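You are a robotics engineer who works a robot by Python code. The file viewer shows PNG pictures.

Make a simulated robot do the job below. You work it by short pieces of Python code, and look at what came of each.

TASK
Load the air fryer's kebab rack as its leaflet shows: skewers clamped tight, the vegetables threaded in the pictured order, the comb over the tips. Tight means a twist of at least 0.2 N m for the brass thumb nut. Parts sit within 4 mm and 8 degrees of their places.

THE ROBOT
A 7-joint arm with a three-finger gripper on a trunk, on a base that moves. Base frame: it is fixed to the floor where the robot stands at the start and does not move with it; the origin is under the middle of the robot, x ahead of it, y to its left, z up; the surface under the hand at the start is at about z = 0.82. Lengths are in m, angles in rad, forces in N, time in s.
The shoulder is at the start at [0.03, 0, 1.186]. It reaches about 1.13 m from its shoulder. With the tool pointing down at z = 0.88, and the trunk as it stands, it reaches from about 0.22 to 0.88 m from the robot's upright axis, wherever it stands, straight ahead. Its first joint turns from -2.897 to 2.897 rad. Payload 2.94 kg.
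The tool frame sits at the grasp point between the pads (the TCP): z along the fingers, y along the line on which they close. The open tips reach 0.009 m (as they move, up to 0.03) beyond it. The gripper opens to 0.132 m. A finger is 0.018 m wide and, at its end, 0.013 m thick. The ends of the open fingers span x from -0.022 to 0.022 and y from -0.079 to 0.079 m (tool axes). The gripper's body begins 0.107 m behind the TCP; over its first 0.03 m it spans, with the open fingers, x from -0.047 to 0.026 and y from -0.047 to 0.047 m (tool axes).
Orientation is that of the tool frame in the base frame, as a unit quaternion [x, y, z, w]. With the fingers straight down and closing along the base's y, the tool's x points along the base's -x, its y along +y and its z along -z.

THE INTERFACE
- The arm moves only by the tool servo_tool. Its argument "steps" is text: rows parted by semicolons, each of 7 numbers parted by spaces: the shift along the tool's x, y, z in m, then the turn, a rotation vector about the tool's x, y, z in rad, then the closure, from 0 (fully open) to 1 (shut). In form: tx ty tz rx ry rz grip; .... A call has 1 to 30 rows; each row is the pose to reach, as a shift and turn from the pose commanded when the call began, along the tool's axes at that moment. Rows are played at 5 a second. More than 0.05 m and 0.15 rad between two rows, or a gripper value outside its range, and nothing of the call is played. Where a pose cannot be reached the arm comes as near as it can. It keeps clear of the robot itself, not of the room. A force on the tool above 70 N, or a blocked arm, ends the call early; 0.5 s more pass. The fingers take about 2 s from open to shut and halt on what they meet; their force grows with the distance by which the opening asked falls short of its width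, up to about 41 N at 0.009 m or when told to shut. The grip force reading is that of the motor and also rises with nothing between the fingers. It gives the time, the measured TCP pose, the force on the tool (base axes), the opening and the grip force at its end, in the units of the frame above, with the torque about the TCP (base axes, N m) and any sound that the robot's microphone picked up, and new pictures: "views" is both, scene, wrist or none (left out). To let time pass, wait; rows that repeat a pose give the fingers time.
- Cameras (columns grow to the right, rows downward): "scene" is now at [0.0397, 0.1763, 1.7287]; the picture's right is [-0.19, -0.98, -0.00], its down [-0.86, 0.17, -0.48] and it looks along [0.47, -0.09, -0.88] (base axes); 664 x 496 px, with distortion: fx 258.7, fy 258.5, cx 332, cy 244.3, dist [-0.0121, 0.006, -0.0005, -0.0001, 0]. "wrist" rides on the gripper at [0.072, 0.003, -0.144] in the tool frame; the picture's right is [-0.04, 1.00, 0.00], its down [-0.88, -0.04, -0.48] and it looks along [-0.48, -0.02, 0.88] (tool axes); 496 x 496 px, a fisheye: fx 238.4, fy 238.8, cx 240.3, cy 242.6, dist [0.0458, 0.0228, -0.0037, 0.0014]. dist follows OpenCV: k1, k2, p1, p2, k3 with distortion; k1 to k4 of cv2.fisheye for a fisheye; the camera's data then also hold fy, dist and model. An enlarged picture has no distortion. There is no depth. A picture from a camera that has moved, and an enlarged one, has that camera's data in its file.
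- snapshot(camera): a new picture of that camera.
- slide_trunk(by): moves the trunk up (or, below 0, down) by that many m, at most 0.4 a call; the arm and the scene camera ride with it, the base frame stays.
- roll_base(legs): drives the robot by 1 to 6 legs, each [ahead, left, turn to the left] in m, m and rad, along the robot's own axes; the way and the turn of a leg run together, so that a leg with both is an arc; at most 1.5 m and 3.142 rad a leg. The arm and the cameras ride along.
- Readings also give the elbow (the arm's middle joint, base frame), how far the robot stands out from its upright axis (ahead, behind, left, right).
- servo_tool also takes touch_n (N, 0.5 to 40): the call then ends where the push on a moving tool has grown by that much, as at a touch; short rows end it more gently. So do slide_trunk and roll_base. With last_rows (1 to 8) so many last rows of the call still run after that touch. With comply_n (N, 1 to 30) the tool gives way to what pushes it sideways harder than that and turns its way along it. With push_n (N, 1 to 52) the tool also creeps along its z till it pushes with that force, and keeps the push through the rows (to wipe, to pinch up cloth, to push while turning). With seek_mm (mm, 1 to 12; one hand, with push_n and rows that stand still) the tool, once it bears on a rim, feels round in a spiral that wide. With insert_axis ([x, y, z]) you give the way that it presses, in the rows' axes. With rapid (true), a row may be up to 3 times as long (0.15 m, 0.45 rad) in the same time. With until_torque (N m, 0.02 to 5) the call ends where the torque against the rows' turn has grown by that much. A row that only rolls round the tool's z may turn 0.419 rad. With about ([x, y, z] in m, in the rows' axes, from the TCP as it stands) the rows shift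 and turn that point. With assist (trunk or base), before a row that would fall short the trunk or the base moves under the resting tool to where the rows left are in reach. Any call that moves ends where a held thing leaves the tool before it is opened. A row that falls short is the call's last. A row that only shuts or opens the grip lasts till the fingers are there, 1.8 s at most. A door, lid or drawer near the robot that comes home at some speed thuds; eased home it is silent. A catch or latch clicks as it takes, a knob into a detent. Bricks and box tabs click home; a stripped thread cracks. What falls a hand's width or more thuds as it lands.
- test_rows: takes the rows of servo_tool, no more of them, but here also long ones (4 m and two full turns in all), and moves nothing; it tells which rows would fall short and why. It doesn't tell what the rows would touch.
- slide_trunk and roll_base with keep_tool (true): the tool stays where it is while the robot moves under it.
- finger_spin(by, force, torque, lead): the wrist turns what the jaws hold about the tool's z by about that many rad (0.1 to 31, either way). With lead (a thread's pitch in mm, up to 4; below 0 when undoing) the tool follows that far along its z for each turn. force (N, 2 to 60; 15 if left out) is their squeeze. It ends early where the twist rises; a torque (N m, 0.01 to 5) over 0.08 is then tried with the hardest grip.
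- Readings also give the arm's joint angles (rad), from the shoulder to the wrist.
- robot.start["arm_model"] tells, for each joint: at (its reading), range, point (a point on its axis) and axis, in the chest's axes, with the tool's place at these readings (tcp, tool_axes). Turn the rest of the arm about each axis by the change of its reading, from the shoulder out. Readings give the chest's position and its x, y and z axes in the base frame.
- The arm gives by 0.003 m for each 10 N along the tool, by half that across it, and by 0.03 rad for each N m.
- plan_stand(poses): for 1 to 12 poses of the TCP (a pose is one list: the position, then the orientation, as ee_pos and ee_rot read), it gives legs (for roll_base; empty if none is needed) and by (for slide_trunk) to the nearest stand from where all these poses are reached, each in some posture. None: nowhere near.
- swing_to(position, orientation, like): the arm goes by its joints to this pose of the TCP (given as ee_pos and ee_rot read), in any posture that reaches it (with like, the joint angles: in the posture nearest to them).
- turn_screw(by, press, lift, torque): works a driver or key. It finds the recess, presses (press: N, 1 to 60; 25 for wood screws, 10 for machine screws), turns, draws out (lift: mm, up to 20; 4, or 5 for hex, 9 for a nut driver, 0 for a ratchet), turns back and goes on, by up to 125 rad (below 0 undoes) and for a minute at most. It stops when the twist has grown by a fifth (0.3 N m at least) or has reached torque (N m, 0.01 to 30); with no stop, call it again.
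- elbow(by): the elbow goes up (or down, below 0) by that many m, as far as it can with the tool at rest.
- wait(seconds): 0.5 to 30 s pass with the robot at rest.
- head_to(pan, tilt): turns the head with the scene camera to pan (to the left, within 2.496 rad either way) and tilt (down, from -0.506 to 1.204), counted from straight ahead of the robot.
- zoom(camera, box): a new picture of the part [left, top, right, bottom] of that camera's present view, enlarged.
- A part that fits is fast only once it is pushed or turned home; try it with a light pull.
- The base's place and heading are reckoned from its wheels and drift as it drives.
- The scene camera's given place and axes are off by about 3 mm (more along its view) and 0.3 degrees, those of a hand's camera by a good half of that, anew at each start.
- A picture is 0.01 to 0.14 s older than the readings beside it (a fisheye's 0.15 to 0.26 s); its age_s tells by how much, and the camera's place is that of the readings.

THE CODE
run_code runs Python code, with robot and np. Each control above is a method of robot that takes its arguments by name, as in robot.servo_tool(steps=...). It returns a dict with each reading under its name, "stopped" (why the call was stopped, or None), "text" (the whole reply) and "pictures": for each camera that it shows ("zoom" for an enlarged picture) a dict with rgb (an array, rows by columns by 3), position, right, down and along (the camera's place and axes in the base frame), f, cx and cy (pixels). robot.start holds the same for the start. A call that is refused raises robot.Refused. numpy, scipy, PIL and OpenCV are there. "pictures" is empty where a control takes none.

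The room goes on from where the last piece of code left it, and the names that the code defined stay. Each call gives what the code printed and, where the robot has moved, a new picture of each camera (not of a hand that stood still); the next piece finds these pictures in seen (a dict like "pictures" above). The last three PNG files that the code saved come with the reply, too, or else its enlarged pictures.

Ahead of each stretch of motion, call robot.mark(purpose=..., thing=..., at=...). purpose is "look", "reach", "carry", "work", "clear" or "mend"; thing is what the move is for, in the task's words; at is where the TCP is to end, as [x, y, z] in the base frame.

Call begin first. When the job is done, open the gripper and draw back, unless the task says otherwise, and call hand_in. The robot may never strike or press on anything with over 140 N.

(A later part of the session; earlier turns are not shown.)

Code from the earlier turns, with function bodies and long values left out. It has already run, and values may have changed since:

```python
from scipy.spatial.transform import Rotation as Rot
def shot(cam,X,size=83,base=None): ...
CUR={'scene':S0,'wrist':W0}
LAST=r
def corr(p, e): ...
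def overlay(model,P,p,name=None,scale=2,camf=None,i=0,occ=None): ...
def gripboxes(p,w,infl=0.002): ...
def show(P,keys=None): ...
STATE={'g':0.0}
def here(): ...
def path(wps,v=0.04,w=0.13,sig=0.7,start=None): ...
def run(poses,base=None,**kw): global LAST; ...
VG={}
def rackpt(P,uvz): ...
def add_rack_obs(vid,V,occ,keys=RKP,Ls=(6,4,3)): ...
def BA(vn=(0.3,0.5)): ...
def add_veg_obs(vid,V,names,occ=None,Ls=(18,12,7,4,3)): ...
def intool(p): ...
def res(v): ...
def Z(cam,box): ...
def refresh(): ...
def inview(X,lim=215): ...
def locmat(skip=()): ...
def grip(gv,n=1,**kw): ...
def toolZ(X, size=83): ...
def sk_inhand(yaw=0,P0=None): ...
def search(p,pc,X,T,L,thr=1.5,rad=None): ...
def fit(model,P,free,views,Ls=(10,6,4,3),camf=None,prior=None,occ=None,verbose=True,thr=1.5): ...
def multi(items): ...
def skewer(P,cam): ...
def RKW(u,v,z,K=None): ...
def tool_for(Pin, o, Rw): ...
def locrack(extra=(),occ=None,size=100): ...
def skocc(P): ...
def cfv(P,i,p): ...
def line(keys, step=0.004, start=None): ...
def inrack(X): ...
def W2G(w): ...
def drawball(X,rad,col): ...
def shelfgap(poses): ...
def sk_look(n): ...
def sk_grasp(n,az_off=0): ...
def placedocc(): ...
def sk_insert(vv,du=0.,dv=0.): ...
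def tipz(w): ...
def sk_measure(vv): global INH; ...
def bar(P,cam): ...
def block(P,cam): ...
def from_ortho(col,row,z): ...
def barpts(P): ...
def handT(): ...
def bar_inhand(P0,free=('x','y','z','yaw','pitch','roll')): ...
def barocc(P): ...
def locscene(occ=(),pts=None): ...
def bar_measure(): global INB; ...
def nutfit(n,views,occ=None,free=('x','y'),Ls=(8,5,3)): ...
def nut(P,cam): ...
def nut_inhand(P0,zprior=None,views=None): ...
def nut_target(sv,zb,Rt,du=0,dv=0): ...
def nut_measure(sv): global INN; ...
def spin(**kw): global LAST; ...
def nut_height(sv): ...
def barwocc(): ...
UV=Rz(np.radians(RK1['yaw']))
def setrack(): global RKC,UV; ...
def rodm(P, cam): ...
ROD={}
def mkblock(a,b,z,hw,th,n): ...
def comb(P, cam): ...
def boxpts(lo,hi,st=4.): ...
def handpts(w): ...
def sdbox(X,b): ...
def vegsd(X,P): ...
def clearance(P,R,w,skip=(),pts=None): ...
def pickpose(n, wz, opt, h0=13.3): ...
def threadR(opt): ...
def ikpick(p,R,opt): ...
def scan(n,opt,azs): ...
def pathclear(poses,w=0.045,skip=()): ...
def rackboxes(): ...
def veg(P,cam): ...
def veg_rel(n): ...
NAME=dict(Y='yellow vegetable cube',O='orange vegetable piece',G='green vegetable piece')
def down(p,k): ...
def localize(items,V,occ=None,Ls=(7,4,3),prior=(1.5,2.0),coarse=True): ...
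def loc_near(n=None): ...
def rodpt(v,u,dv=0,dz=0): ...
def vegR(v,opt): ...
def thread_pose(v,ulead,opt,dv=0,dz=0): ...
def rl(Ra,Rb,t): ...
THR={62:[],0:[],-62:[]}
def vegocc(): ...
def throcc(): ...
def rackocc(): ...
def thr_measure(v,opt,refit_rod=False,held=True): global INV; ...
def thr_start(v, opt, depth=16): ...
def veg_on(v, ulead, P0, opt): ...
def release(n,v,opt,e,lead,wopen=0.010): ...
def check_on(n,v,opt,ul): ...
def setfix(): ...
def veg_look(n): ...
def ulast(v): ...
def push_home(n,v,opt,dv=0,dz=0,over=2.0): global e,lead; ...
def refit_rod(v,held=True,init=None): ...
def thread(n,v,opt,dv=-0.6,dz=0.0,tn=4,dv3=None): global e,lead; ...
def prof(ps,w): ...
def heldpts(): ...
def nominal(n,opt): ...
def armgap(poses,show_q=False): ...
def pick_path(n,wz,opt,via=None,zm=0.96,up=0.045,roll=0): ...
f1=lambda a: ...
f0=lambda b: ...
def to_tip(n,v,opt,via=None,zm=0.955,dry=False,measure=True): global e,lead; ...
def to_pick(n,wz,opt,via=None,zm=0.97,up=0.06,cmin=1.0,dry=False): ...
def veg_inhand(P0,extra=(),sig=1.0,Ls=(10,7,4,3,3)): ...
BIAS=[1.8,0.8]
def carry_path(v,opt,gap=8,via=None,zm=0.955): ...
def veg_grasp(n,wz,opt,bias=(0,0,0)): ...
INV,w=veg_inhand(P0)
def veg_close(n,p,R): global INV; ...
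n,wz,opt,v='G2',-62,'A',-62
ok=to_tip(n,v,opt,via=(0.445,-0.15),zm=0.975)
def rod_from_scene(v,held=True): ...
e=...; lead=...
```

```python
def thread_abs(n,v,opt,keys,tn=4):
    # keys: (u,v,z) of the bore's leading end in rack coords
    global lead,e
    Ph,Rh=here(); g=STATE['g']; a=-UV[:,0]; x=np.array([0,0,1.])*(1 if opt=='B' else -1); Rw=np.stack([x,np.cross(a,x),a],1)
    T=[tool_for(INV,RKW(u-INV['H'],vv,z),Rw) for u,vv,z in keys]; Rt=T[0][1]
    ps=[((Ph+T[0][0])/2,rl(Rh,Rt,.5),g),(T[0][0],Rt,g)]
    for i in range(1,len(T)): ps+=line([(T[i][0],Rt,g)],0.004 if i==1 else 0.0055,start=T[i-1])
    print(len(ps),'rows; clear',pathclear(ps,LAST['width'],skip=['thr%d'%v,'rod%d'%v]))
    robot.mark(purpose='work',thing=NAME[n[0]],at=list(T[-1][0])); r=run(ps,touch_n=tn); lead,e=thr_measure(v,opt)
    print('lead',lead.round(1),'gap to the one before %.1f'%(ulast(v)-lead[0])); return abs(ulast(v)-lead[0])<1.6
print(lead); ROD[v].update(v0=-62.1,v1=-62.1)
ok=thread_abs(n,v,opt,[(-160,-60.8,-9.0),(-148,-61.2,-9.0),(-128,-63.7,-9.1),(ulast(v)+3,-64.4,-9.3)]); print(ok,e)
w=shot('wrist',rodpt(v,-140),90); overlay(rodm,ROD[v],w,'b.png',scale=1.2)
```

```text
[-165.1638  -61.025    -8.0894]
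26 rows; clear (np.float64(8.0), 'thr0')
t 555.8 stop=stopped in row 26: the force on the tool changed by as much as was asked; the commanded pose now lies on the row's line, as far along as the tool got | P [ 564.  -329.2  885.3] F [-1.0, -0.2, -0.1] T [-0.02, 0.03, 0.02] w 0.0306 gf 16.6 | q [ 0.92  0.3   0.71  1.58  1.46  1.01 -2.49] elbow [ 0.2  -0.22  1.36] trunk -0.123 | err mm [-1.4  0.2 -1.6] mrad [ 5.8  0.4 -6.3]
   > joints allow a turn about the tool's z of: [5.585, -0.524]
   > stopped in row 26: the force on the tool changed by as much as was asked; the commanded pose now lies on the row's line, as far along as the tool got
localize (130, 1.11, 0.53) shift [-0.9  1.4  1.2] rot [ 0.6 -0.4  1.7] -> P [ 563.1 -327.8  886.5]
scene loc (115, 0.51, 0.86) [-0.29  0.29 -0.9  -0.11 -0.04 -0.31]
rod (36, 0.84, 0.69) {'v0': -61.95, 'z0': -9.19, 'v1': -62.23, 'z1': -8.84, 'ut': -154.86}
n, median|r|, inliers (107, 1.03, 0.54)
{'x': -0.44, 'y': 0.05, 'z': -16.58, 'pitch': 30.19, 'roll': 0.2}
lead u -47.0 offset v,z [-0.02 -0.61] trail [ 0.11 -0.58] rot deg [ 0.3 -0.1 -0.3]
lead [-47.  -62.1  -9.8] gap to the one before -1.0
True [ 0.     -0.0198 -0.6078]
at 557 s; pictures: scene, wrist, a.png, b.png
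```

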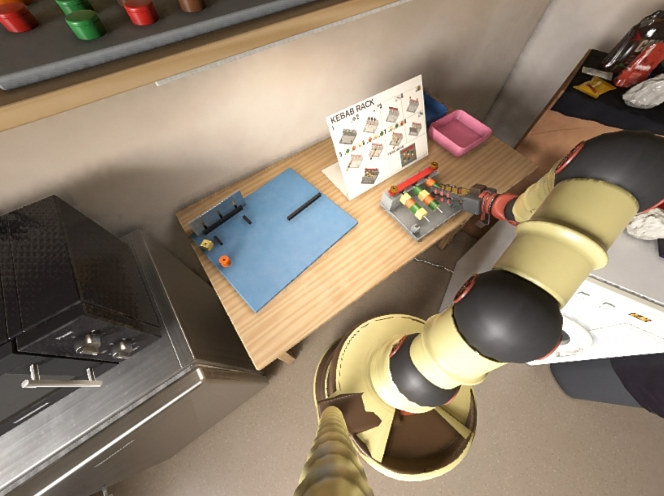

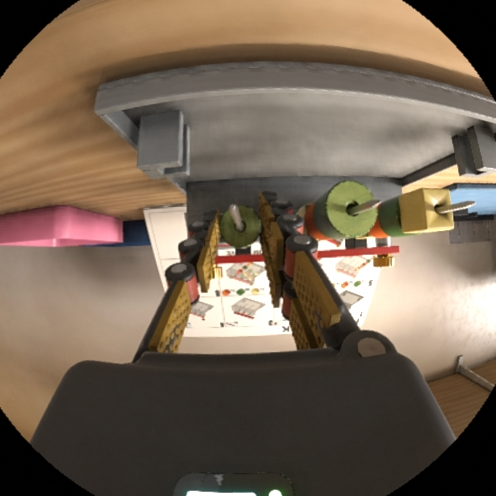

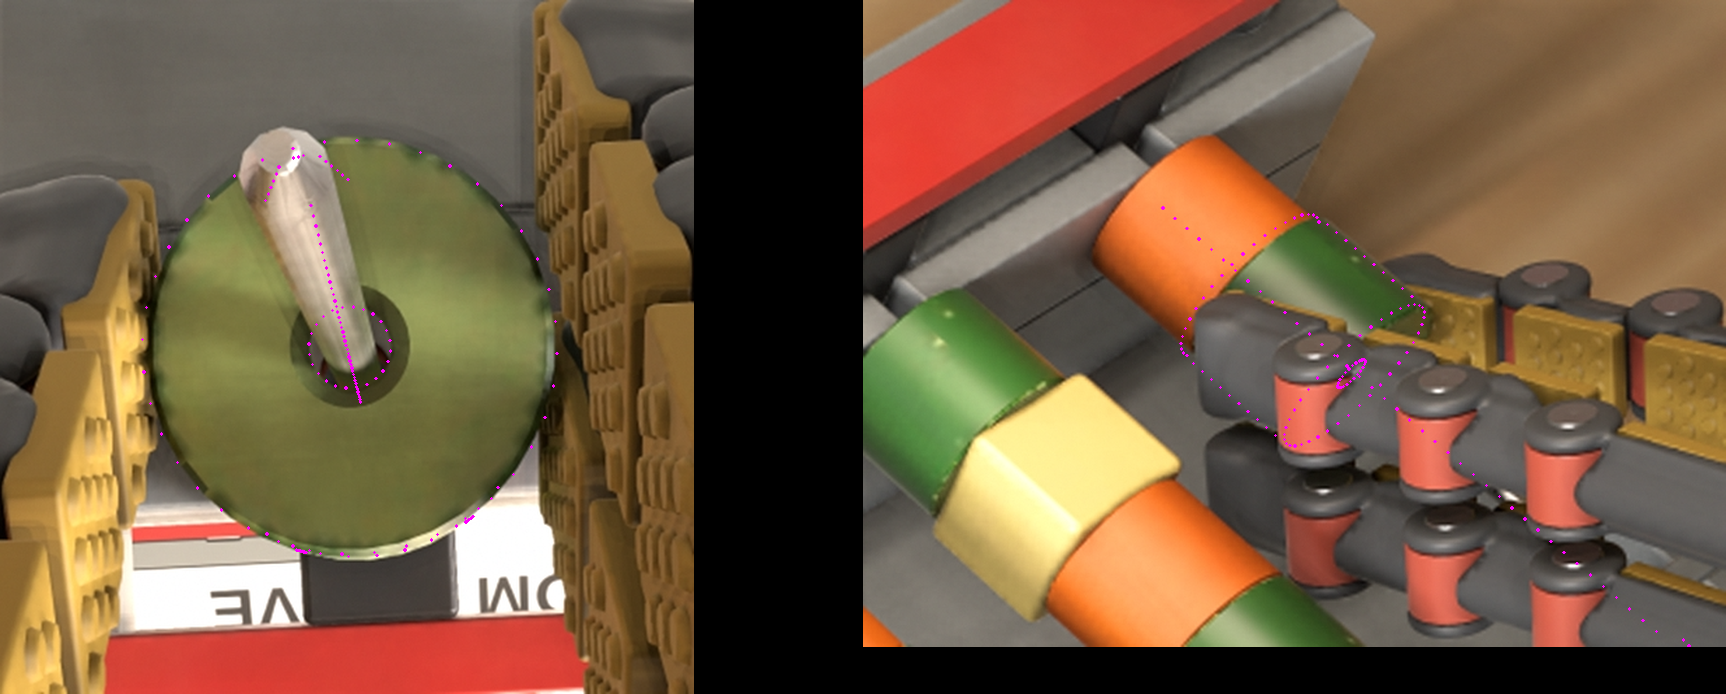

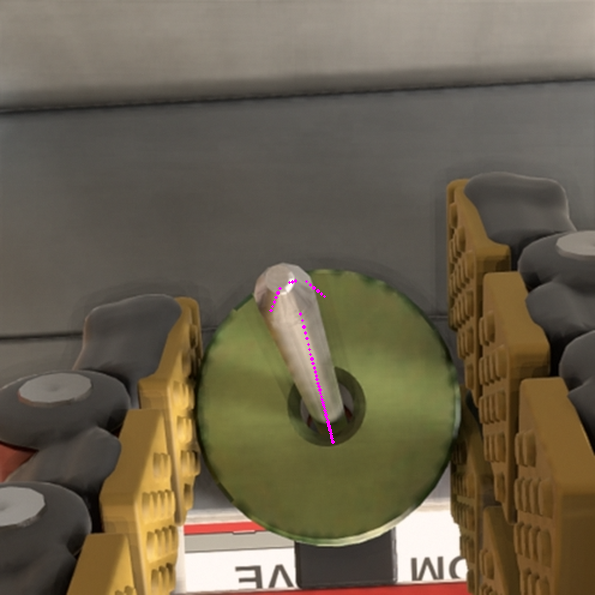

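```python
ROD[v].update(v1=-62.5)
release(n,v,opt,np.array([0,0.5,-0.5]),lead,wopen=0.009); print(THR[-62])
n,opt,v='Y1','A',-62; wz=VG[n]['yaw']
ok=to_pick(n,wz,opt,via=(0.48,0.08),zm=0.99,up=0.075,dry=True)
ps,p=pick_path(n,wz,opt,(0.48,0.08),0.99,0.075); pp,RR=pickpose(n,wz,opt); print(len(ps),armgap(ps+[(pp,RR,0)],True),clearance(pp,RR,0.04,skip=(n,)),clearance(pp,RR,0.04,skip=(n,'B2')))
```

```text
t 557.7 stop=None | P [ 563.9 -328.4  884.5] F [-0.7, -1.0, -0.2] T [-0.01, 0.0, -0.01] w 0.0409 gf 0.1 | q [ 0.92  0.3   0.71  1.58  1.45  1.02 -2.49] elbow [ 0.2  -0.22  1.36] trunk -0.123 | err mm [ 0.6 -0.3 -1.6] mrad [1.2 2.1 7.7]
   > joints allow a turn about the tool's z of: [5.585, -0.524]
localize (134, 1.08, 0.51) shift [-0.7  0.8  1.2] rot [-0.8 -1.9 -0.3] -> P [ 563.2 -327.6  885.7]
scene loc (113, 0.47, 0.82) [-0.45  0.33 -0.96 -0.1  -0.04 -0.28]
n, median|r|, inliers (129, 0.84, 0.63)
G2 on skewer -62 lead u -48.9 {'x': 0.78, 'y': 0.08, 'z': 1.92}
[('O2', np.float64(-22.958985564645324), np.float64(25.06148679231527)), ('G2', np.float64(-48.94138195147044), 25.5)]
clear [(0.5, 'thr0'), (4.0, 'thr-62'), (13.2, 'thr-62'), (28.2, 'thr0'), (32.0, 'thr0'), (32.1, 'thr62'), (32.8, 'thr62'), (36.4, 'nut1'), (32.5, 'nut1'), (48.6, 'nut1'), (81.1, 'nut1'), (118.2, 'nut1'), (153.9, 'leaf'), (166.3, 'leaf'), (172.0, 'rail'), (152.8, 'rail'), (134.6, 'rail'), (122.0, 'rail'), (118.3, 'rail'), (118.1, 'rail'), (110.6, 'B1'), (91.6, 'O1'), (68.7, 'O1'), (53.5, 'O1'), (33.3, 'comb'), (18.8, 'comb'), (16.6, 'Y1'), (11.3, 'Y1')] shelf (0.058, array([-1.  ,  0.71,  0.06,  1.47, -0.65,  0.96, -1.26])) arm (0.036, 'mw', 2)
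NOT MOVED
[[ 0.92  0.3   0.7   1.58  1.45  1.02 -2.48]
 [ 0.93  0.27  0.68  1.6   1.42  1.02 -2.44]
 [ 0.93  0.24  0.66  1.61  1.39  1.03 -2.4 ]
 [ 0.93  0.19  0.65  1.64  1.37  1.03 -2.39]
 [ 0.89  0.12  0.66  1.7   1.34  1.   -2.44]
 [ 0.84  0.04  0.68  1.76  1.32  0.96 -2.51]
 [ 0.78 -0.03  0.69  1.82  1.31  0.91 -2.57]
 [ 0.72 -0.11  0.7   1.88  1.29  0.85 -2.62]
 [ 0.64 -0.18  0.7   1.94  1.27  0.79 -2.65]
 [ 0.54 -0.25  0.7   2.    1.24  0.72 -2.66]
 [ 0.44 -0.3   0.68  2.05  1.2   0.64 -2.65]
 [ 0.32 -0.34  0.65  2.1   1.14  0.55 -2.61]
 [ 0.18 -0.35  0.6   2.14  1.04  0.46 -2.52]
 [ 0.04 -0.33  0.51  2.2   0.89  0.37 -2.37]
 [-0.11 -0.24  0.39  2.25  0.67  0.29 -2.14]
 [-0.25 -0.12  0.24  2.3   0.33  0.24 -1.8 ]
 [-0.37 -0.03  0.16  2.29 -0.07  0.25 -1.41]
 [-0.48  0.03  0.16  2.22 -0.34  0.31 -1.15]
 [-0.58  0.09  0.17  2.14 -0.48  0.39 -1.03]
 [-0.67  0.16  0.16  2.06 -0.55  0.47 -0.99]
 [-0.75  0.24  0.15  1.97 -0.59  0.56 -1.  ]
 [-0.81  0.33  0.14  1.88 -0.61  0.65 -1.04]
 [-0.87  0.42  0.12  1.77 -0.62  0.74 -1.09]
 [-0.92  0.51  0.09  1.66 -0.62  0.84 -1.16]
 [-0.97  0.61  0.07  1.55 -0.63  0.93 -1.24]
 [-0.99  0.68  0.05  1.48 -0.64  0.98 -1.28]
 [-1.    0.71  0.06  1.47 -0.65  0.97 -1.27]
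 [-1.    0.71  0.06  1.47 -0.65  0.96 -1.26]
 [-1.    0.74  0.08  1.47 -0.68  0.92 -1.22]]
28 (0.035, 'mw', 1) (np.float64(7.6), 'B2') (np.float64(17.1), 'comb')
at 558 s; pictures: scene, wrist, a.png
```

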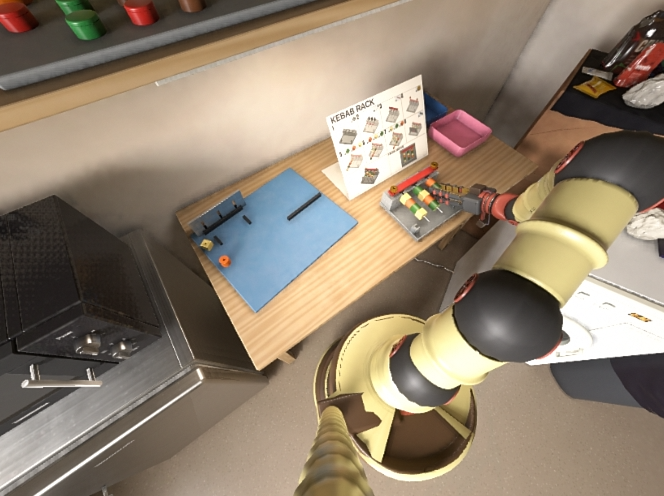

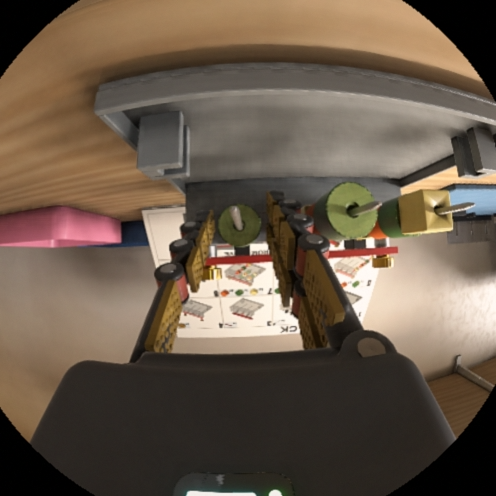

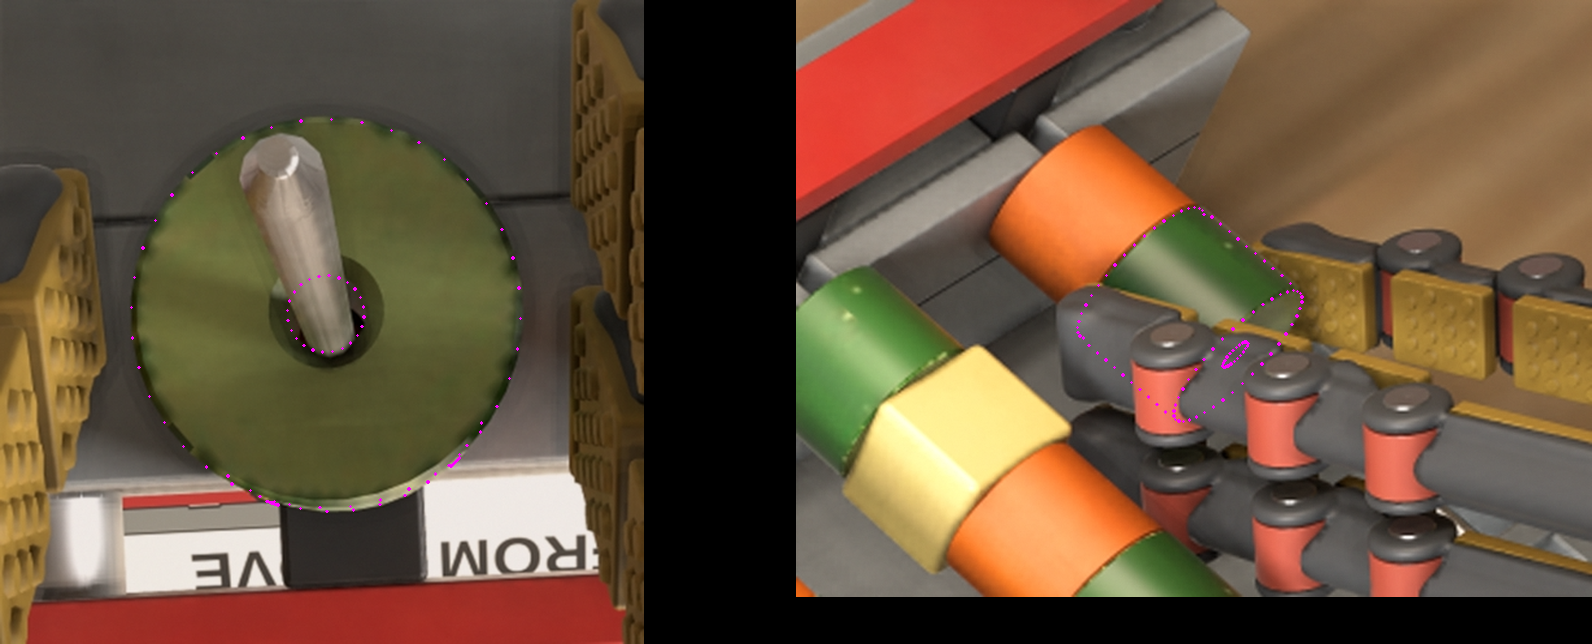

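```python
ok=to_pick(n,wz,opt,via=(0.515,0.08),zm=0.99,up=0.075); print(ok)
```

```text
clear [(0.5, 'thr0'), (4.0, 'thr-62'), (12.7, 'thr-62'), (28.0, 'thr0'), (32.0, 'thr0'), (32.2, 'thr62'), (32.5, 'thr62'), (28.2, 'nut1'), (30.3, 'nut1'), (44.2, 'nut1'), (74.6, 'nut1'), (112.3, 'nut1'), (127.5, 'leaf'), (138.0, 'leaf'), (155.8, 'leaf'), (139.4, 'rail'), (124.1, 'rail'), (113.2, 'rail'), (105.6, 'rail'), (108.0, 'rail'), (104.0, 'B1'), (95.5, 'O1'), (71.9, 'O1'), (52.2, 'comb'), (31.2, 'comb'), (18.6, 'comb'), (16.6, 'Y1'), (11.3, 'Y1')] shelf (0.058, array([-1.  ,  0.7 ,  0.09,  1.45, -0.65,  0.96, -1.26])) arm (0.036, 'mw', 2)
28 rows: every row is in reach
t 564.6 stop=None | P [522.  507.  901.9] F [-0.5, -1.0, -0.2] T [0.04, 0.0, -0.04] w 0.0409 gf 0.1 | q [-0.99  0.61  0.23  1.39 -0.66  0.96 -1.26] elbow [0.21 0.27 1.36] trunk -0.123 | err mm [ 2.5 -1.4 -0.5] mrad [ 2.2 -5.8 -2.2]
   > joints allow a turn about the tool's z of: [4.189, -1.745]
localize (166, 0.56, 0.76) shift [-0.   3.7 -0.5] rot [-1.6 -2.8  2.3] -> P [522.  510.7 901.4]
n, median|r|, inliers (96, 0.85, 0.75)
Y1 change [0.03, 0.0, -0.4]
True
at 565 s; pictures: scene, wrist, a.png
```

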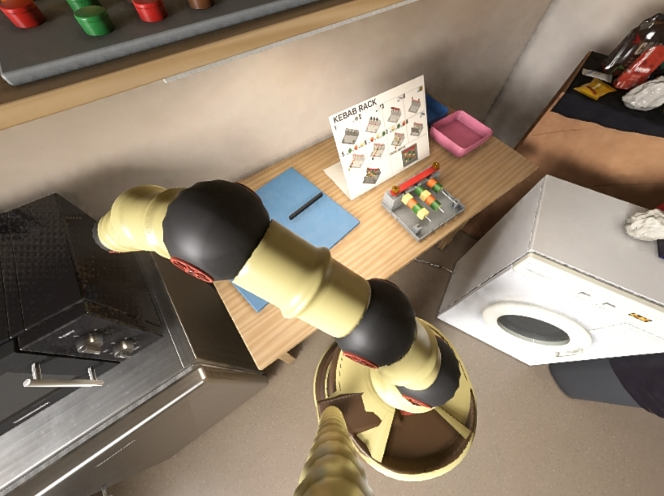

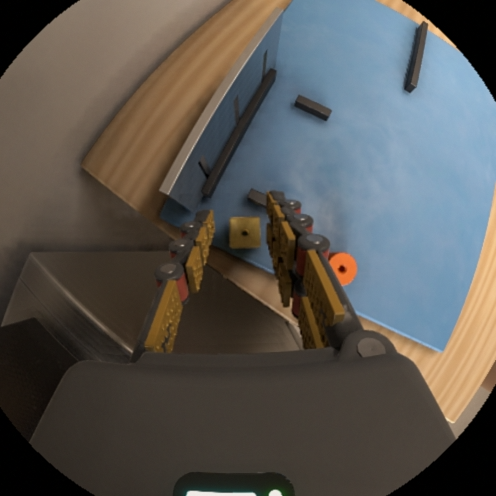

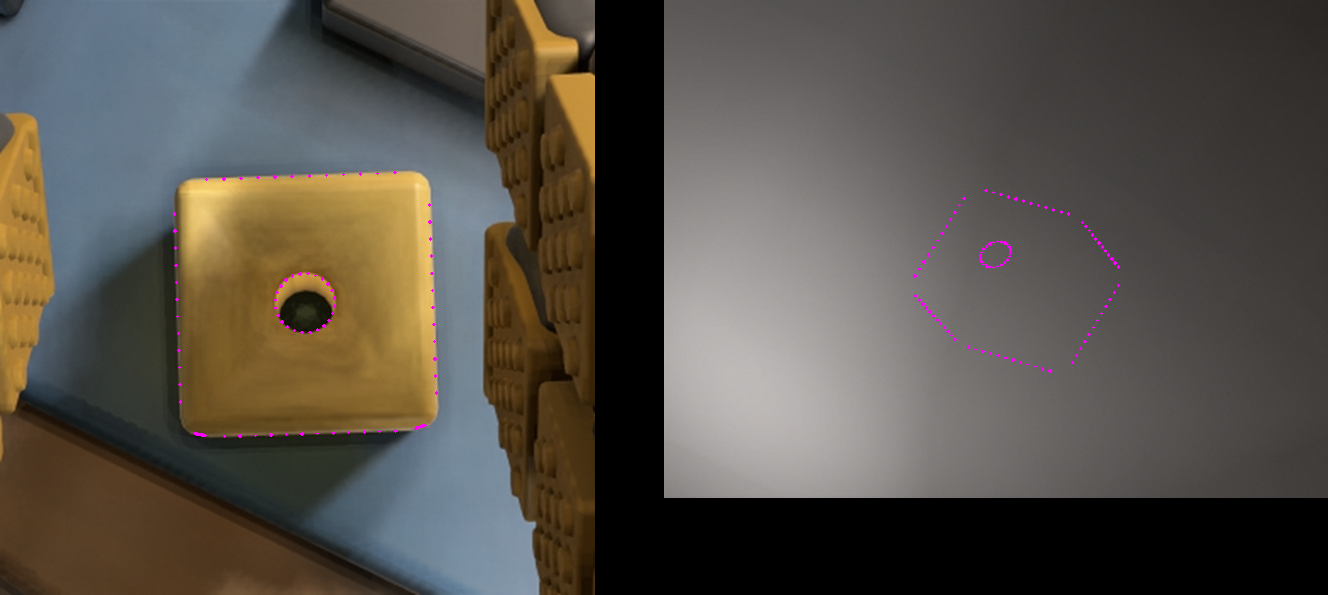

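```python
wz=VG[n]['yaw']; ok=veg_grasp(n,wz,opt,bias=(0,0,0.5)); print(ok)
```

```text
clear at grip (np.float64(7.6), 'B2')
t 566.5 stop=None | P [520.3 506.1 871.2] F [-0.3, -0.7, -0.3] T [-0.01, -0.01, 0.01] w 0.0409 gf 0.0 | q [-0.99  0.64  0.25  1.39 -0.66  0.93 -1.23] elbow [0.21 0.28 1.35] trunk -0.123 | err mm [ 0.7 -2.3  0.3] mrad [ 2.3  5.2 -3.2]
   > joints allow a turn about the tool's z of: [4.189, -1.745]
localize (208, 1.33, 0.43) shift [-1.7 -0.7  0.7] rot [-2.   2.  -0.8] -> P [518.6 505.4 872. ]
left to go, world [ 0.9465  3.0686 -1.5265]
t 568.1 stop=None | P [522.2 509.7 870.1] F [0.0, 0.3, -0.6] T [0.0, -0.05, -0.01] w 0.0260 gf 22.5 | q [-0.99  0.65  0.25  1.38 -0.66  0.94 -1.23] elbow [0.21 0.28 1.35] trunk -0.123 | err mm [ 2.6  1.2 -1.1] mrad [-1.3 -1.4  0.5]
   > joints allow a turn about the tool's z of: [4.189, -1.745]
localize (223, 0.77, 0.72) shift [-2.  -1.6  0.4] rot [ 0.6  3.1 -3.4] -> P [520.2 508.1 870.5]
{'x': -1.37, 'y': 0.14, 'z': -15.33, 'yaw': 0.45, 'pitch': 29.56, 'roll': 0.49}
n, median|r|, inliers (72, 0.87, 0.76)
{'x': -1.17, 'y': 0.08, 'z': -14.43, 'pitch': 30.19, 'roll': 0.06, 'yaw': 0.05}
True
at 568 s; pictures: scene, wrist, a.png
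```

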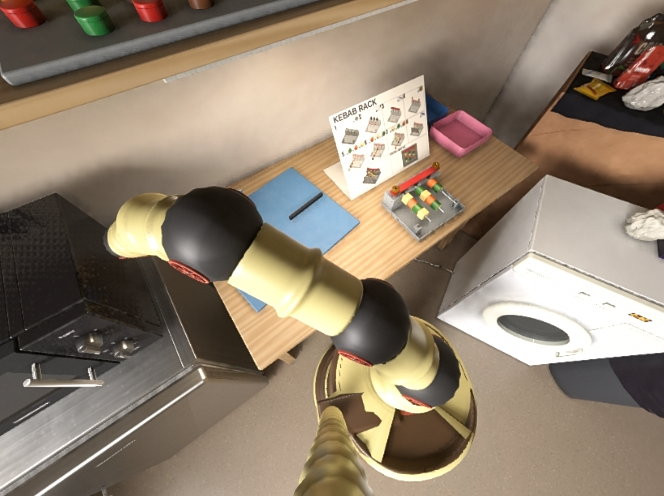

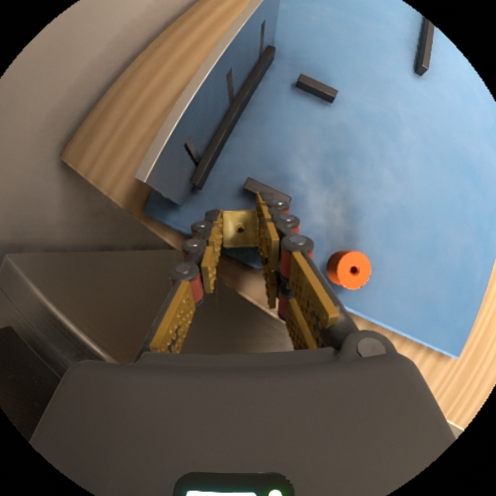

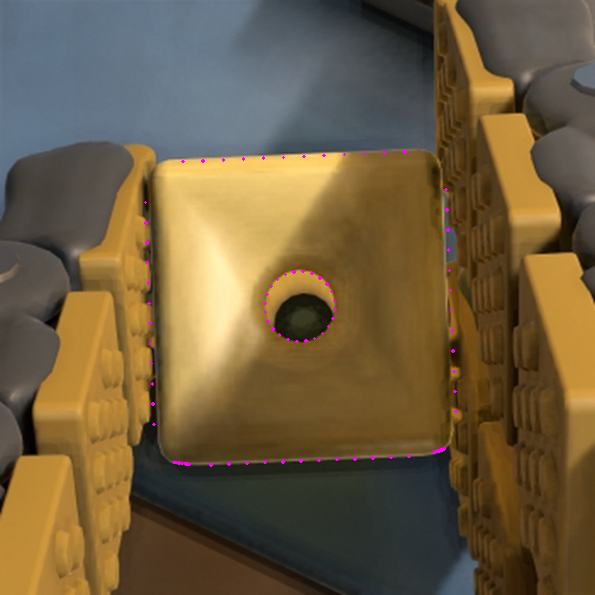

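```python
INV.update(z=-15.3); ROD[v]=rod_from_scene(v); ROD[v].update(v0=-62.2); BIAS[:]=[1.5,2.0]
for via in [(0.46,0.05),(0.48,0.05)]:
    ps,pt=carry_path(v,opt,via=via,zm=0.975); pts=np.concatenate([handpts(LAST['width']),heldpts()]); print(len(ps),[(float(a),b) for a,b in [clearance(p,R,0,(),pts) for p,R,g in ps]]); print(armgap(ps,via[0]==0.48),shelfgap(ps))
```

```text
scene loc (156, 0.36, 0.9) [-0.36  0.15 -0.84 -0.13  0.17 -0.45]
rod (38, 1.0, 0.55) {'v0': -62.3, 'z0': -9.2, 'v1': -64.4, 'z1': -9.2, 'ut': -154.86}
29 [(13.7, 'B2'), (21.1, 'B2'), (30.8, 'B2'), (37.3, 'O1'), (48.7, 'O1'), (71.3, 'O1'), (91.3, 'B1'), (108.8, 'rail'), (99.2, 'rail'), (99.2, 'rail'), (113.6, 'rail'), (136.0, 'rail'), (159.7, 'rail'), (183.5, 'rail'), (171.1, 'nut1'), (135.5, 'nut1'), (104.6, 'nut1'), (82.4, 'nut1'), (71.1, 'thr62'), (42.0, 'thr62'), (26.0, 'thr62'), (19.5, 'thr62'), (28.9, 'thr0'), (29.0, 'rod0'), (35.7, 'rod-62'), (31.8, 'rod-62'), (21.4, 'rod-62'), (11.7, 'rod-62'), (7.9, 'rod-62')]
(0.035, 'mw', 1) (0.065, array([ 1.14,  0.31,  0.71,  1.58,  1.27,  1.13, -2.53]))
29 [(13.7, 'B2'), (21.0, 'B2'), (30.8, 'B2'), (38.8, 'B2'), (51.7, 'O1'), (75.0, 'O1'), (86.2, 'B1'), (102.4, 'rail'), (92.3, 'rail'), (91.0, 'rail'), (105.2, 'rail'), (126.7, 'rail'), (148.8, 'rail'), (167.9, 'leaf'), (162.1, 'nut1'), (126.1, 'nut1'), (93.8, 'nut1'), (70.5, 'nut1'), (65.3, 'nut1'), (39.9, 'thr62'), (20.2, 'thr62'), (16.9, 'thr62'), (26.2, 'thr0'), (27.9, 'rod0'), (35.1, 'rod-62'), (31.6, 'rod-62'), (21.5, 'rod-62'), (11.7, 'rod-62'), (7.9, 'rod-62')]
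[[-0.99  0.65  0.24  1.38 -0.65  0.94 -1.25]
 [-0.98  0.62  0.23  1.39 -0.64  0.96 -1.26]
 [-0.96  0.55  0.25  1.45 -0.63  0.92 -1.23]
 [-0.92  0.45  0.28  1.56 -0.63  0.83 -1.16]
 [-0.86  0.35  0.31  1.67 -0.62  0.74 -1.1 ]
 [-0.81  0.25  0.34  1.77 -0.61  0.65 -1.05]
 [-0.74  0.16  0.36  1.86 -0.6   0.56 -1.02]
 [-0.66  0.08  0.37  1.95 -0.56  0.48 -1.02]
 [-0.58  0.01  0.38  2.03 -0.5   0.4  -1.06]
 [-0.48 -0.04  0.36  2.12 -0.37  0.32 -1.18]
 [-0.37 -0.07  0.32  2.2  -0.12  0.25 -1.41]
 [-0.24 -0.12  0.31  2.26  0.28  0.23 -1.82]
 [-0.1  -0.21  0.41  2.24  0.63  0.27 -2.19]
 [ 0.05 -0.3   0.51  2.21  0.85  0.35 -2.42]
 [ 0.19 -0.35  0.59  2.17  1.    0.45 -2.58]
 [ 0.35 -0.36  0.66  2.14  1.09  0.54 -2.7 ]
 [ 0.49 -0.34  0.7   2.11  1.15  0.64 -2.76]
 [ 0.62 -0.3   0.72  2.07  1.17  0.73 -2.8 ]
 [ 0.73 -0.24  0.73  2.02  1.19  0.81 -2.81]
 [ 0.84 -0.17  0.74  1.97  1.19  0.88 -2.8 ]
 [ 0.93 -0.1   0.73  1.91  1.19  0.95 -2.77]
 [ 1.01 -0.02  0.72  1.85  1.19  1.01 -2.73]
 [ 1.07  0.07  0.71  1.78  1.19  1.07 -2.67]
 [ 1.13  0.15  0.69  1.72  1.19  1.12 -2.6 ]
 [ 1.18  0.23  0.68  1.65  1.2   1.16 -2.53]
 [ 1.19  0.28  0.68  1.61  1.22  1.16 -2.51]
 [ 1.17  0.31  0.69  1.6   1.25  1.15 -2.53]
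 [ 1.15  0.31  0.69  1.59  1.27  1.13 -2.54]
 [ 1.14  0.31  0.7   1.59  1.27  1.13 -2.54]]
(0.035, 'mw', 1) (0.065, array([ 1.14,  0.31,  0.7 ,  1.59,  1.27,  1.13, -2.54]))
at 568 s; pictures: b.png
```

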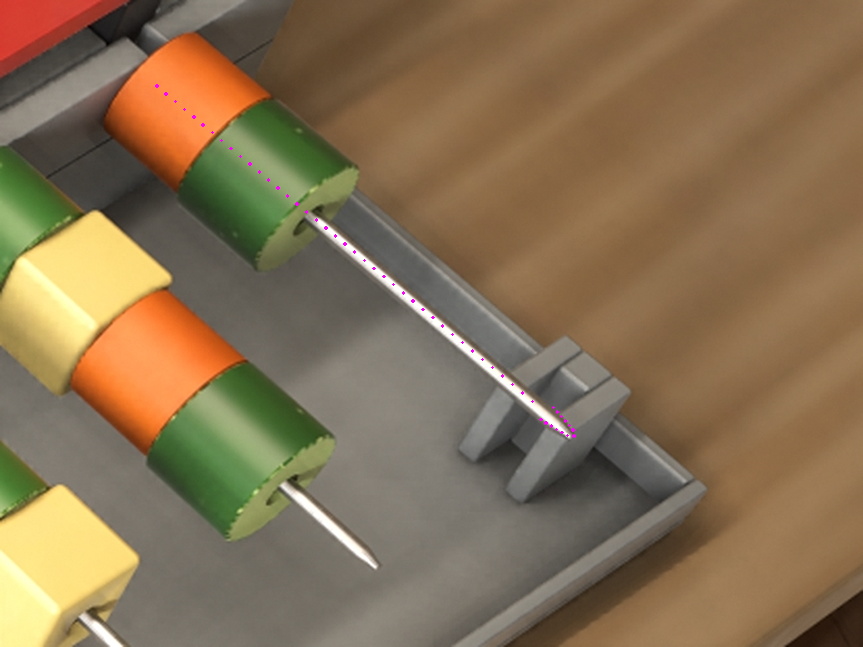

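```python
DIP=[10.]
def dipR(R,deg):
    ax=np.cross(R[:,2],[0,0,-1.]); ax/=np.linalg.norm(ax); return Rot.from_rotvec(ax*np.radians(deg)).as_matrix()@R
def carry_path(v,opt,gap=8,via=None,zm=0.955):
    Ph,Rh=here(); pt,Rt=thread_pose(v,ROD[v]['ut']-gap,opt,*BIAS); U=UV[:,0]
    a=Ph+[0,0,0.04]; c=pt-U*0.03+[0,0,0.035]; m=(a+c)/2; m[2]=zm
    if via is not None: m[:2]=via
    return path([(a,Rh,None,0.025),(m,dipR(rl(Rh,Rt,0.5),DIP[0])),(c,Rt),(pt-U*0.016+[0,0,0.003],Rt,None,0.025),(pt,Rt,None,0.012)],sig=0.55,w=0.135),pt
ROD[v].update(v1=-63.6)
ps,pt=carry_path(v,opt,via=(0.46,0.05),zm=0.975); print(len(ps),armgap(ps,True))
```

```text
[[-0.99  0.65  0.24  1.38 -0.65  0.94 -1.25]
 [-0.98  0.62  0.23  1.39 -0.64  0.96 -1.26]
 [-0.96  0.56  0.24  1.45 -0.63  0.93 -1.24]
 [-0.92  0.46  0.27  1.55 -0.61  0.86 -1.18]
 [-0.87  0.37  0.3   1.65 -0.59  0.79 -1.13]
 [-0.82  0.28  0.32  1.74 -0.57  0.72 -1.09]
 [-0.75  0.2   0.34  1.83 -0.54  0.65 -1.07]
 [-0.68  0.12  0.35  1.91 -0.49  0.59 -1.08]
 [-0.6   0.04  0.35  1.99 -0.42  0.53 -1.12]
 [-0.51 -0.02  0.35  2.07 -0.33  0.47 -1.19]
 [-0.41 -0.07  0.34  2.13 -0.19  0.43 -1.32]
 [-0.29 -0.12  0.33  2.19 -0.01  0.41 -1.5 ]
 [-0.16 -0.16  0.32  2.23  0.19  0.41 -1.71]
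 [-0.02 -0.19  0.34  2.24  0.38  0.44 -1.92]
 [ 0.13 -0.22  0.38  2.25  0.6   0.47 -2.16]
 [ 0.29 -0.24  0.44  2.23  0.79  0.53 -2.37]
 [ 0.44 -0.23  0.49  2.2   0.92  0.6  -2.53]
 [ 0.58 -0.21  0.53  2.16  1.    0.68 -2.63]
 [ 0.7  -0.16  0.55  2.11  1.06  0.76 -2.69]
 [ 0.82 -0.1   0.57  2.06  1.1   0.84 -2.72]
 [ 0.91 -0.02  0.58  2.    1.12  0.91 -2.72]
 [ 1.    0.05  0.58  1.93  1.14  0.98 -2.7 ]
 [ 1.07  0.13  0.57  1.87  1.16  1.04 -2.66]
 [ 1.13  0.21  0.56  1.8   1.19  1.1  -2.61]
 [ 1.18  0.29  0.55  1.74  1.21  1.14 -2.55]
 [ 1.19  0.34  0.56  1.7   1.24  1.15 -2.54]
 [ 1.17  0.37  0.57  1.69  1.27  1.13 -2.56]
 [ 1.15  0.37  0.58  1.68  1.28  1.12 -2.57]
 [ 1.14  0.38  0.58  1.68  1.29  1.12 -2.57]]
29 (0.035, 'mw', 1)
at 568 s; pictures: none, as the robot has not moved
```

```python
ok=to_tip(n,v,opt,via=(0.455,0.05),zm=0.975); print(ok)
if ok: lead,e=thr_measure(v,opt); print(lead)
```

```text
clear [(np.float64(13.7), 'B2'), (np.float64(21.1), 'B2')] (np.float64(11.6), 'rod-62') shelf (0.064, array([ 1.14,  0.38,  0.58,  1.68,  1.29,  1.12, -2.57])) arm (0.035, 'mw', 1)
29 rows: every row is in reach
t 575.1 stop=None | P [ 463.9 -376.4  888.6] F [1.1, 0.0, 0.2] T [-0.02, 0.02, -0.03] w 0.0260 gf 22.6 | q [ 1.14  0.34  0.62  1.68  1.3   1.12 -2.57] elbow [ 0.15 -0.25  1.36] trunk -0.123 | err mm [ 6.3 -0.9  0.9] mrad [-5.  -2.7  1.8]
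   > joints allow a turn about the tool's z of: [5.585, -0.524]
localize (105, 1.19, 0.5) shift [-1.5  1.3  0.5] rot [-0.   0.7  1.8] -> P [ 462.4 -375.1  889.1]
scene loc (147, 0.45, 0.85) [-0.36  0.26 -0.87 -0.1   0.09 -0.51]
rod (33, 0.53, 1.0) {'v0': -62.86, 'z0': -8.58, 'v1': -64.22, 'z1': -8.58, 'ut': -154.86}
n, median|r|, inliers (92, 0.64, 0.8)
{'x': -1.24, 'y': 0.14, 'z': -14.83, 'pitch': 30.22, 'roll': -0.02, 'yaw': 0.12}
lead u -158.7 offset v,z [-0.09  3.62] trail [-0.24  3.62] rot deg [-0.3  0.   0.4]
True
localize (102, 1.3, 0.44) shift [ 0.  -0.3  0.1] rot [-0.7  0.4  1.6] -> P [ 462.4 -375.4  889.2]
scene loc (147, 0.46, 0.84) [-0.35  0.26 -0.85 -0.1   0.08 -0.52]
rod (33, 0.52, 1.0) {'v0': -62.85, 'z0': -8.59, 'v1': -64.22, 'z1': -8.59, 'ut': -154.86}
n, median|r|, inliers (87, 0.87, 0.63)
{'x': -0.77, 'y': 0.13, 'z': -14.09, 'pitch': 30.23, 'roll': -0.09, 'yaw': 0.49}
lead u -159.7 offset v,z [-0.17  3.72] trail [-0.47  3.72] rot deg [-0.7 -0.   0.7]
[-159.6684  -63.8204   -5.483 ]
at 575 s; pictures: scene, wrist, a.png
```

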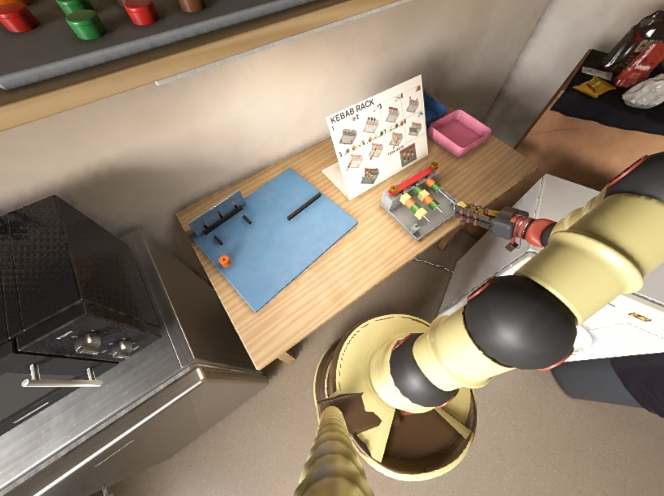

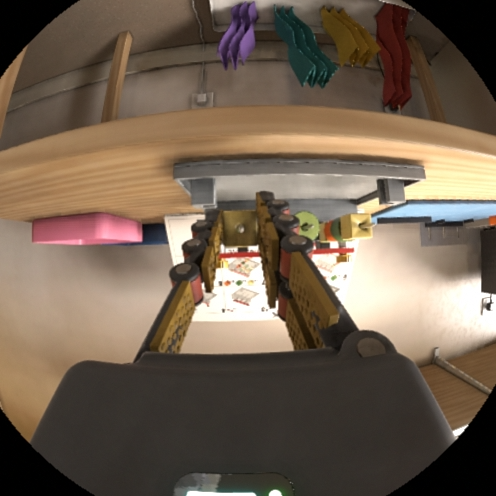

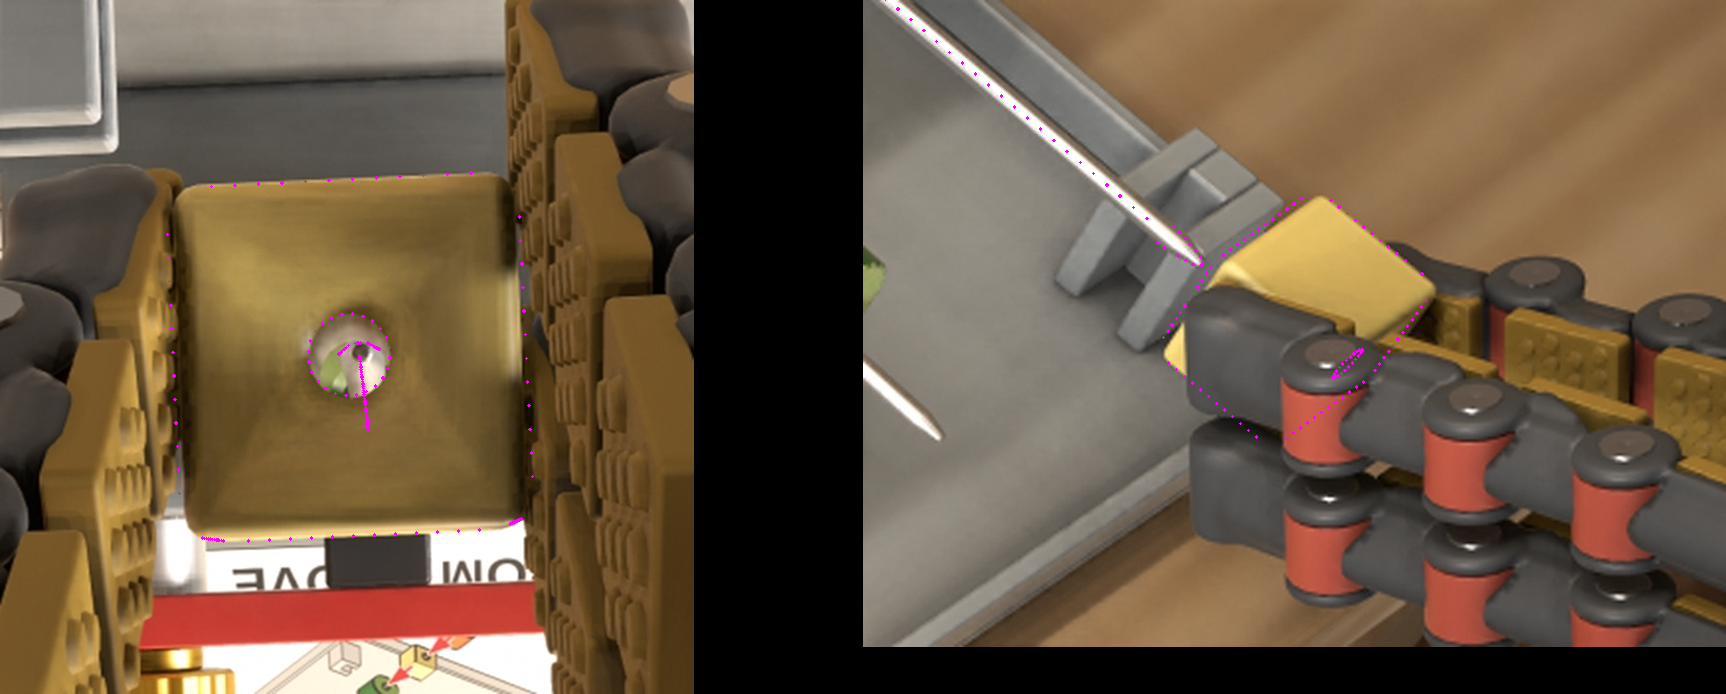

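```python
INV.update(z=-15.0,x=-1.3,yaw=0.1); ROD[v].update(v0=-62.2,v1=-62.4)
ok=thread_abs(n,v,opt,[(-158.5,-63.7,-8.7),(-146,-63.2,-8.8),(-128,-62.2,-9.0),(ulast(v)+3.5,-63.8,-9.2)]); print(ok,e)
w=shot('wrist',rodpt(v,-140),90); overlay(rodm,ROD[v],w,'b.png',scale=1.2)
```

```text
21 rows; clear (np.float64(8.1), 'guide-1')
t 580.3 stop=stopped in row 21: the force on the tool changed by as much as was asked; the commanded pose now lies on the row's line, as far along as the tool got | P [ 541.5 -338.1  883.9] F [-1.5, -1.4, -1.3] T [0.0, 0.03, -0.01] w 0.0260 gf 23.0 | q [ 0.97  0.34  0.63  1.66  1.44  1.03 -2.54] elbow [ 0.19 -0.23  1.36] trunk -0.123 | err mm [-0.6  0.9 -1.6] mrad [ 2.5 -0.9 -0.6]
   > joints allow a turn about the tool's z of: [5.585, -0.524]
   > stopped in row 21: the force on the tool changed by as much as was asked; the commanded pose now lies on the row's line, as far along as the tool got
localize (140, 0.78, 0.71) shift [-2.1 -0.9  0.1] rot [ 0.3  2.2 -0.1] -> P [ 539.4 -339.   884. ]
scene loc (112, 0.53, 0.83) [-0.38  0.28 -0.89 -0.1  -0.02 -0.28]
rod (28, 0.36, 0.82) {'v0': -62.32, 'z0': -9.21, 'v1': -62.32, 'z1': -8.89, 'ut': -154.86}
n, median|r|, inliers (88, 0.59, 0.84)
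{'x': -0.88, 'y': 0.18, 'z': -14.55, 'pitch': 30.35, 'roll': -0.08, 'yaw': 0.7}
lead u -74.1 offset v,z [-0.35 -1.59] trail [-0.42 -1.65] rot deg [-0.2  0.1  0.3]
lead [-74.1 -62.6 -10.8] gap to the one before -0.4
True [-0.     -0.3451 -1.5934]
at 581 s; pictures: scene, wrist, a.png, b.png
```

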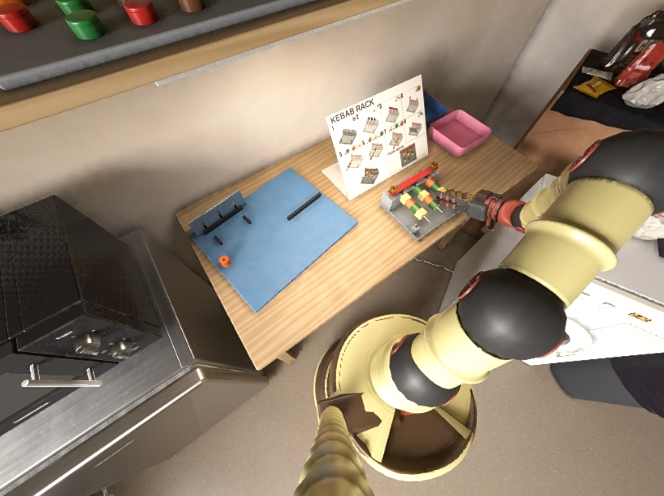

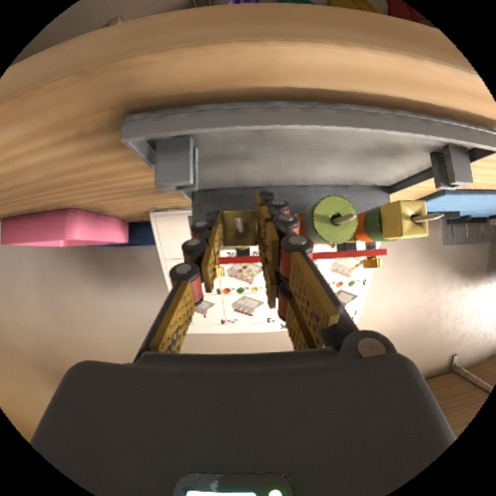

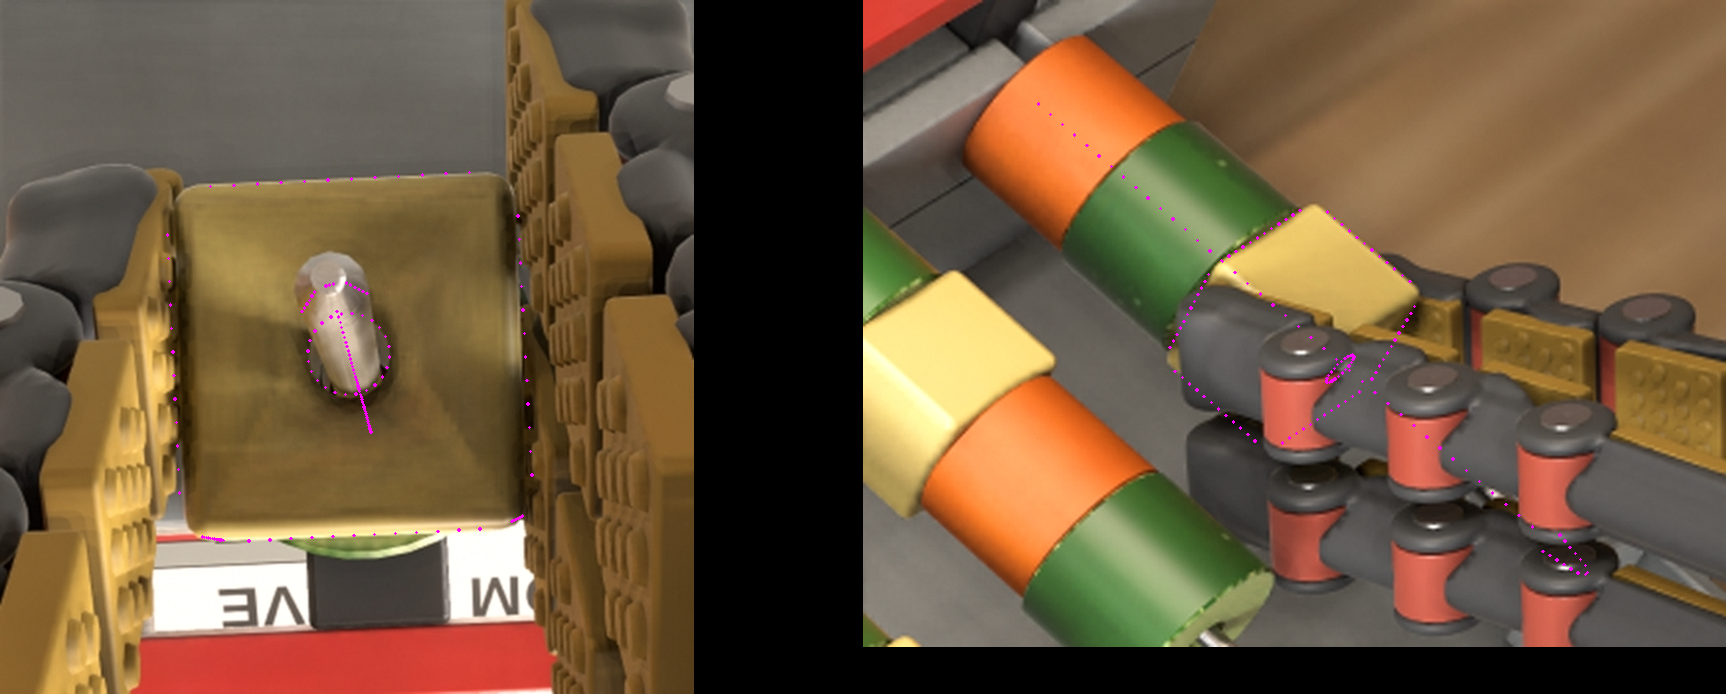

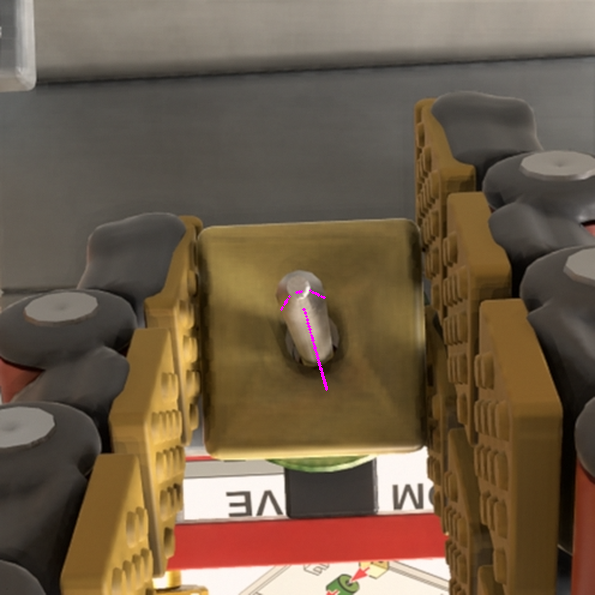

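```python
ROD[v].update(v1=-62.7)
release(n,v,opt,np.array([0,0.2,-1.2]),lead,wopen=0.011); print(THR[-62])
n,wz,opt,v='O1',-95,'A',-62
ok=to_pick(n,wz,opt,via=(0.49,0.06),zm=0.985,up=0.075,dry=True)
```

```text
t 581.9 stop=None | P [ 541.3 -339.2  883.7] F [-0.1, 0.0, 0.4] T [0.01, 0.01, -0.01] w 0.0372 gf 0.1 | q [ 0.97  0.34  0.63  1.65  1.44  1.03 -2.54] elbow [ 0.19 -0.23  1.36] trunk -0.123 | err mm [ 1.8 -0.1 -0.7] mrad [ 0.2 -0.6  1.2]
   > joints allow a turn about the tool's z of: [5.585, -0.524]
localize (142, 1.0, 0.56) shift [-1.3 -0.5  0.5] rot [1.9 1.5 1.8] -> P [ 540.  -339.8  884.2]
scene loc (113, 0.52, 0.81) [-0.4   0.3  -0.93 -0.09 -0.03 -0.28]
n, median|r|, inliers (123, 0.99, 0.63)
Y1 on skewer -62 lead u -74.5 {'x': 1.0, 'y': 1.01, 'z': 0.45, 'yaw': -2.57}
[('O2', np.float64(-22.958985564645324), np.float64(25.06148679231527)), ('G2', np.float64(-48.94138195147044), 25.5), ('Y1', np.float64(-74.51486807227238), np.float64(26.229146469531827))]
clear [(1.1, 'thr-62'), (1.2, 'thr-62'), (9.8, 'thr-62'), (27.1, 'thr0'), (31.1, 'thr0'), (32.2, 'thr62'), (32.9, 'thr62'), (42.0, 'thr62'), (36.8, 'nut1'), (35.2, 'nut1'), (60.0, 'nut1'), (94.8, 'nut1'), (130.9, 'nut1'), (155.2, 'leaf'), (169.1, 'leaf'), (154.9, 'rail'), (137.9, 'rail'), (121.8, 'rail'), (114.4, 'rail'), (119.9, 'rail'), (112.8, 'O1'), (82.3, 'O1'), (56.4, 'O1'), (42.2, 'O1'), (31.5, 'O1'), (17.0, 'O1'), (11.7, 'O1')] shelf (0.038, array([-0.93,  0.85, -0.  ,  1.3 , -0.27,  1.46, -0.46])) arm (0.049, 'mw', 2)
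NOT MOVED
at 587 s; pictures: scene, wrist, a.png
```

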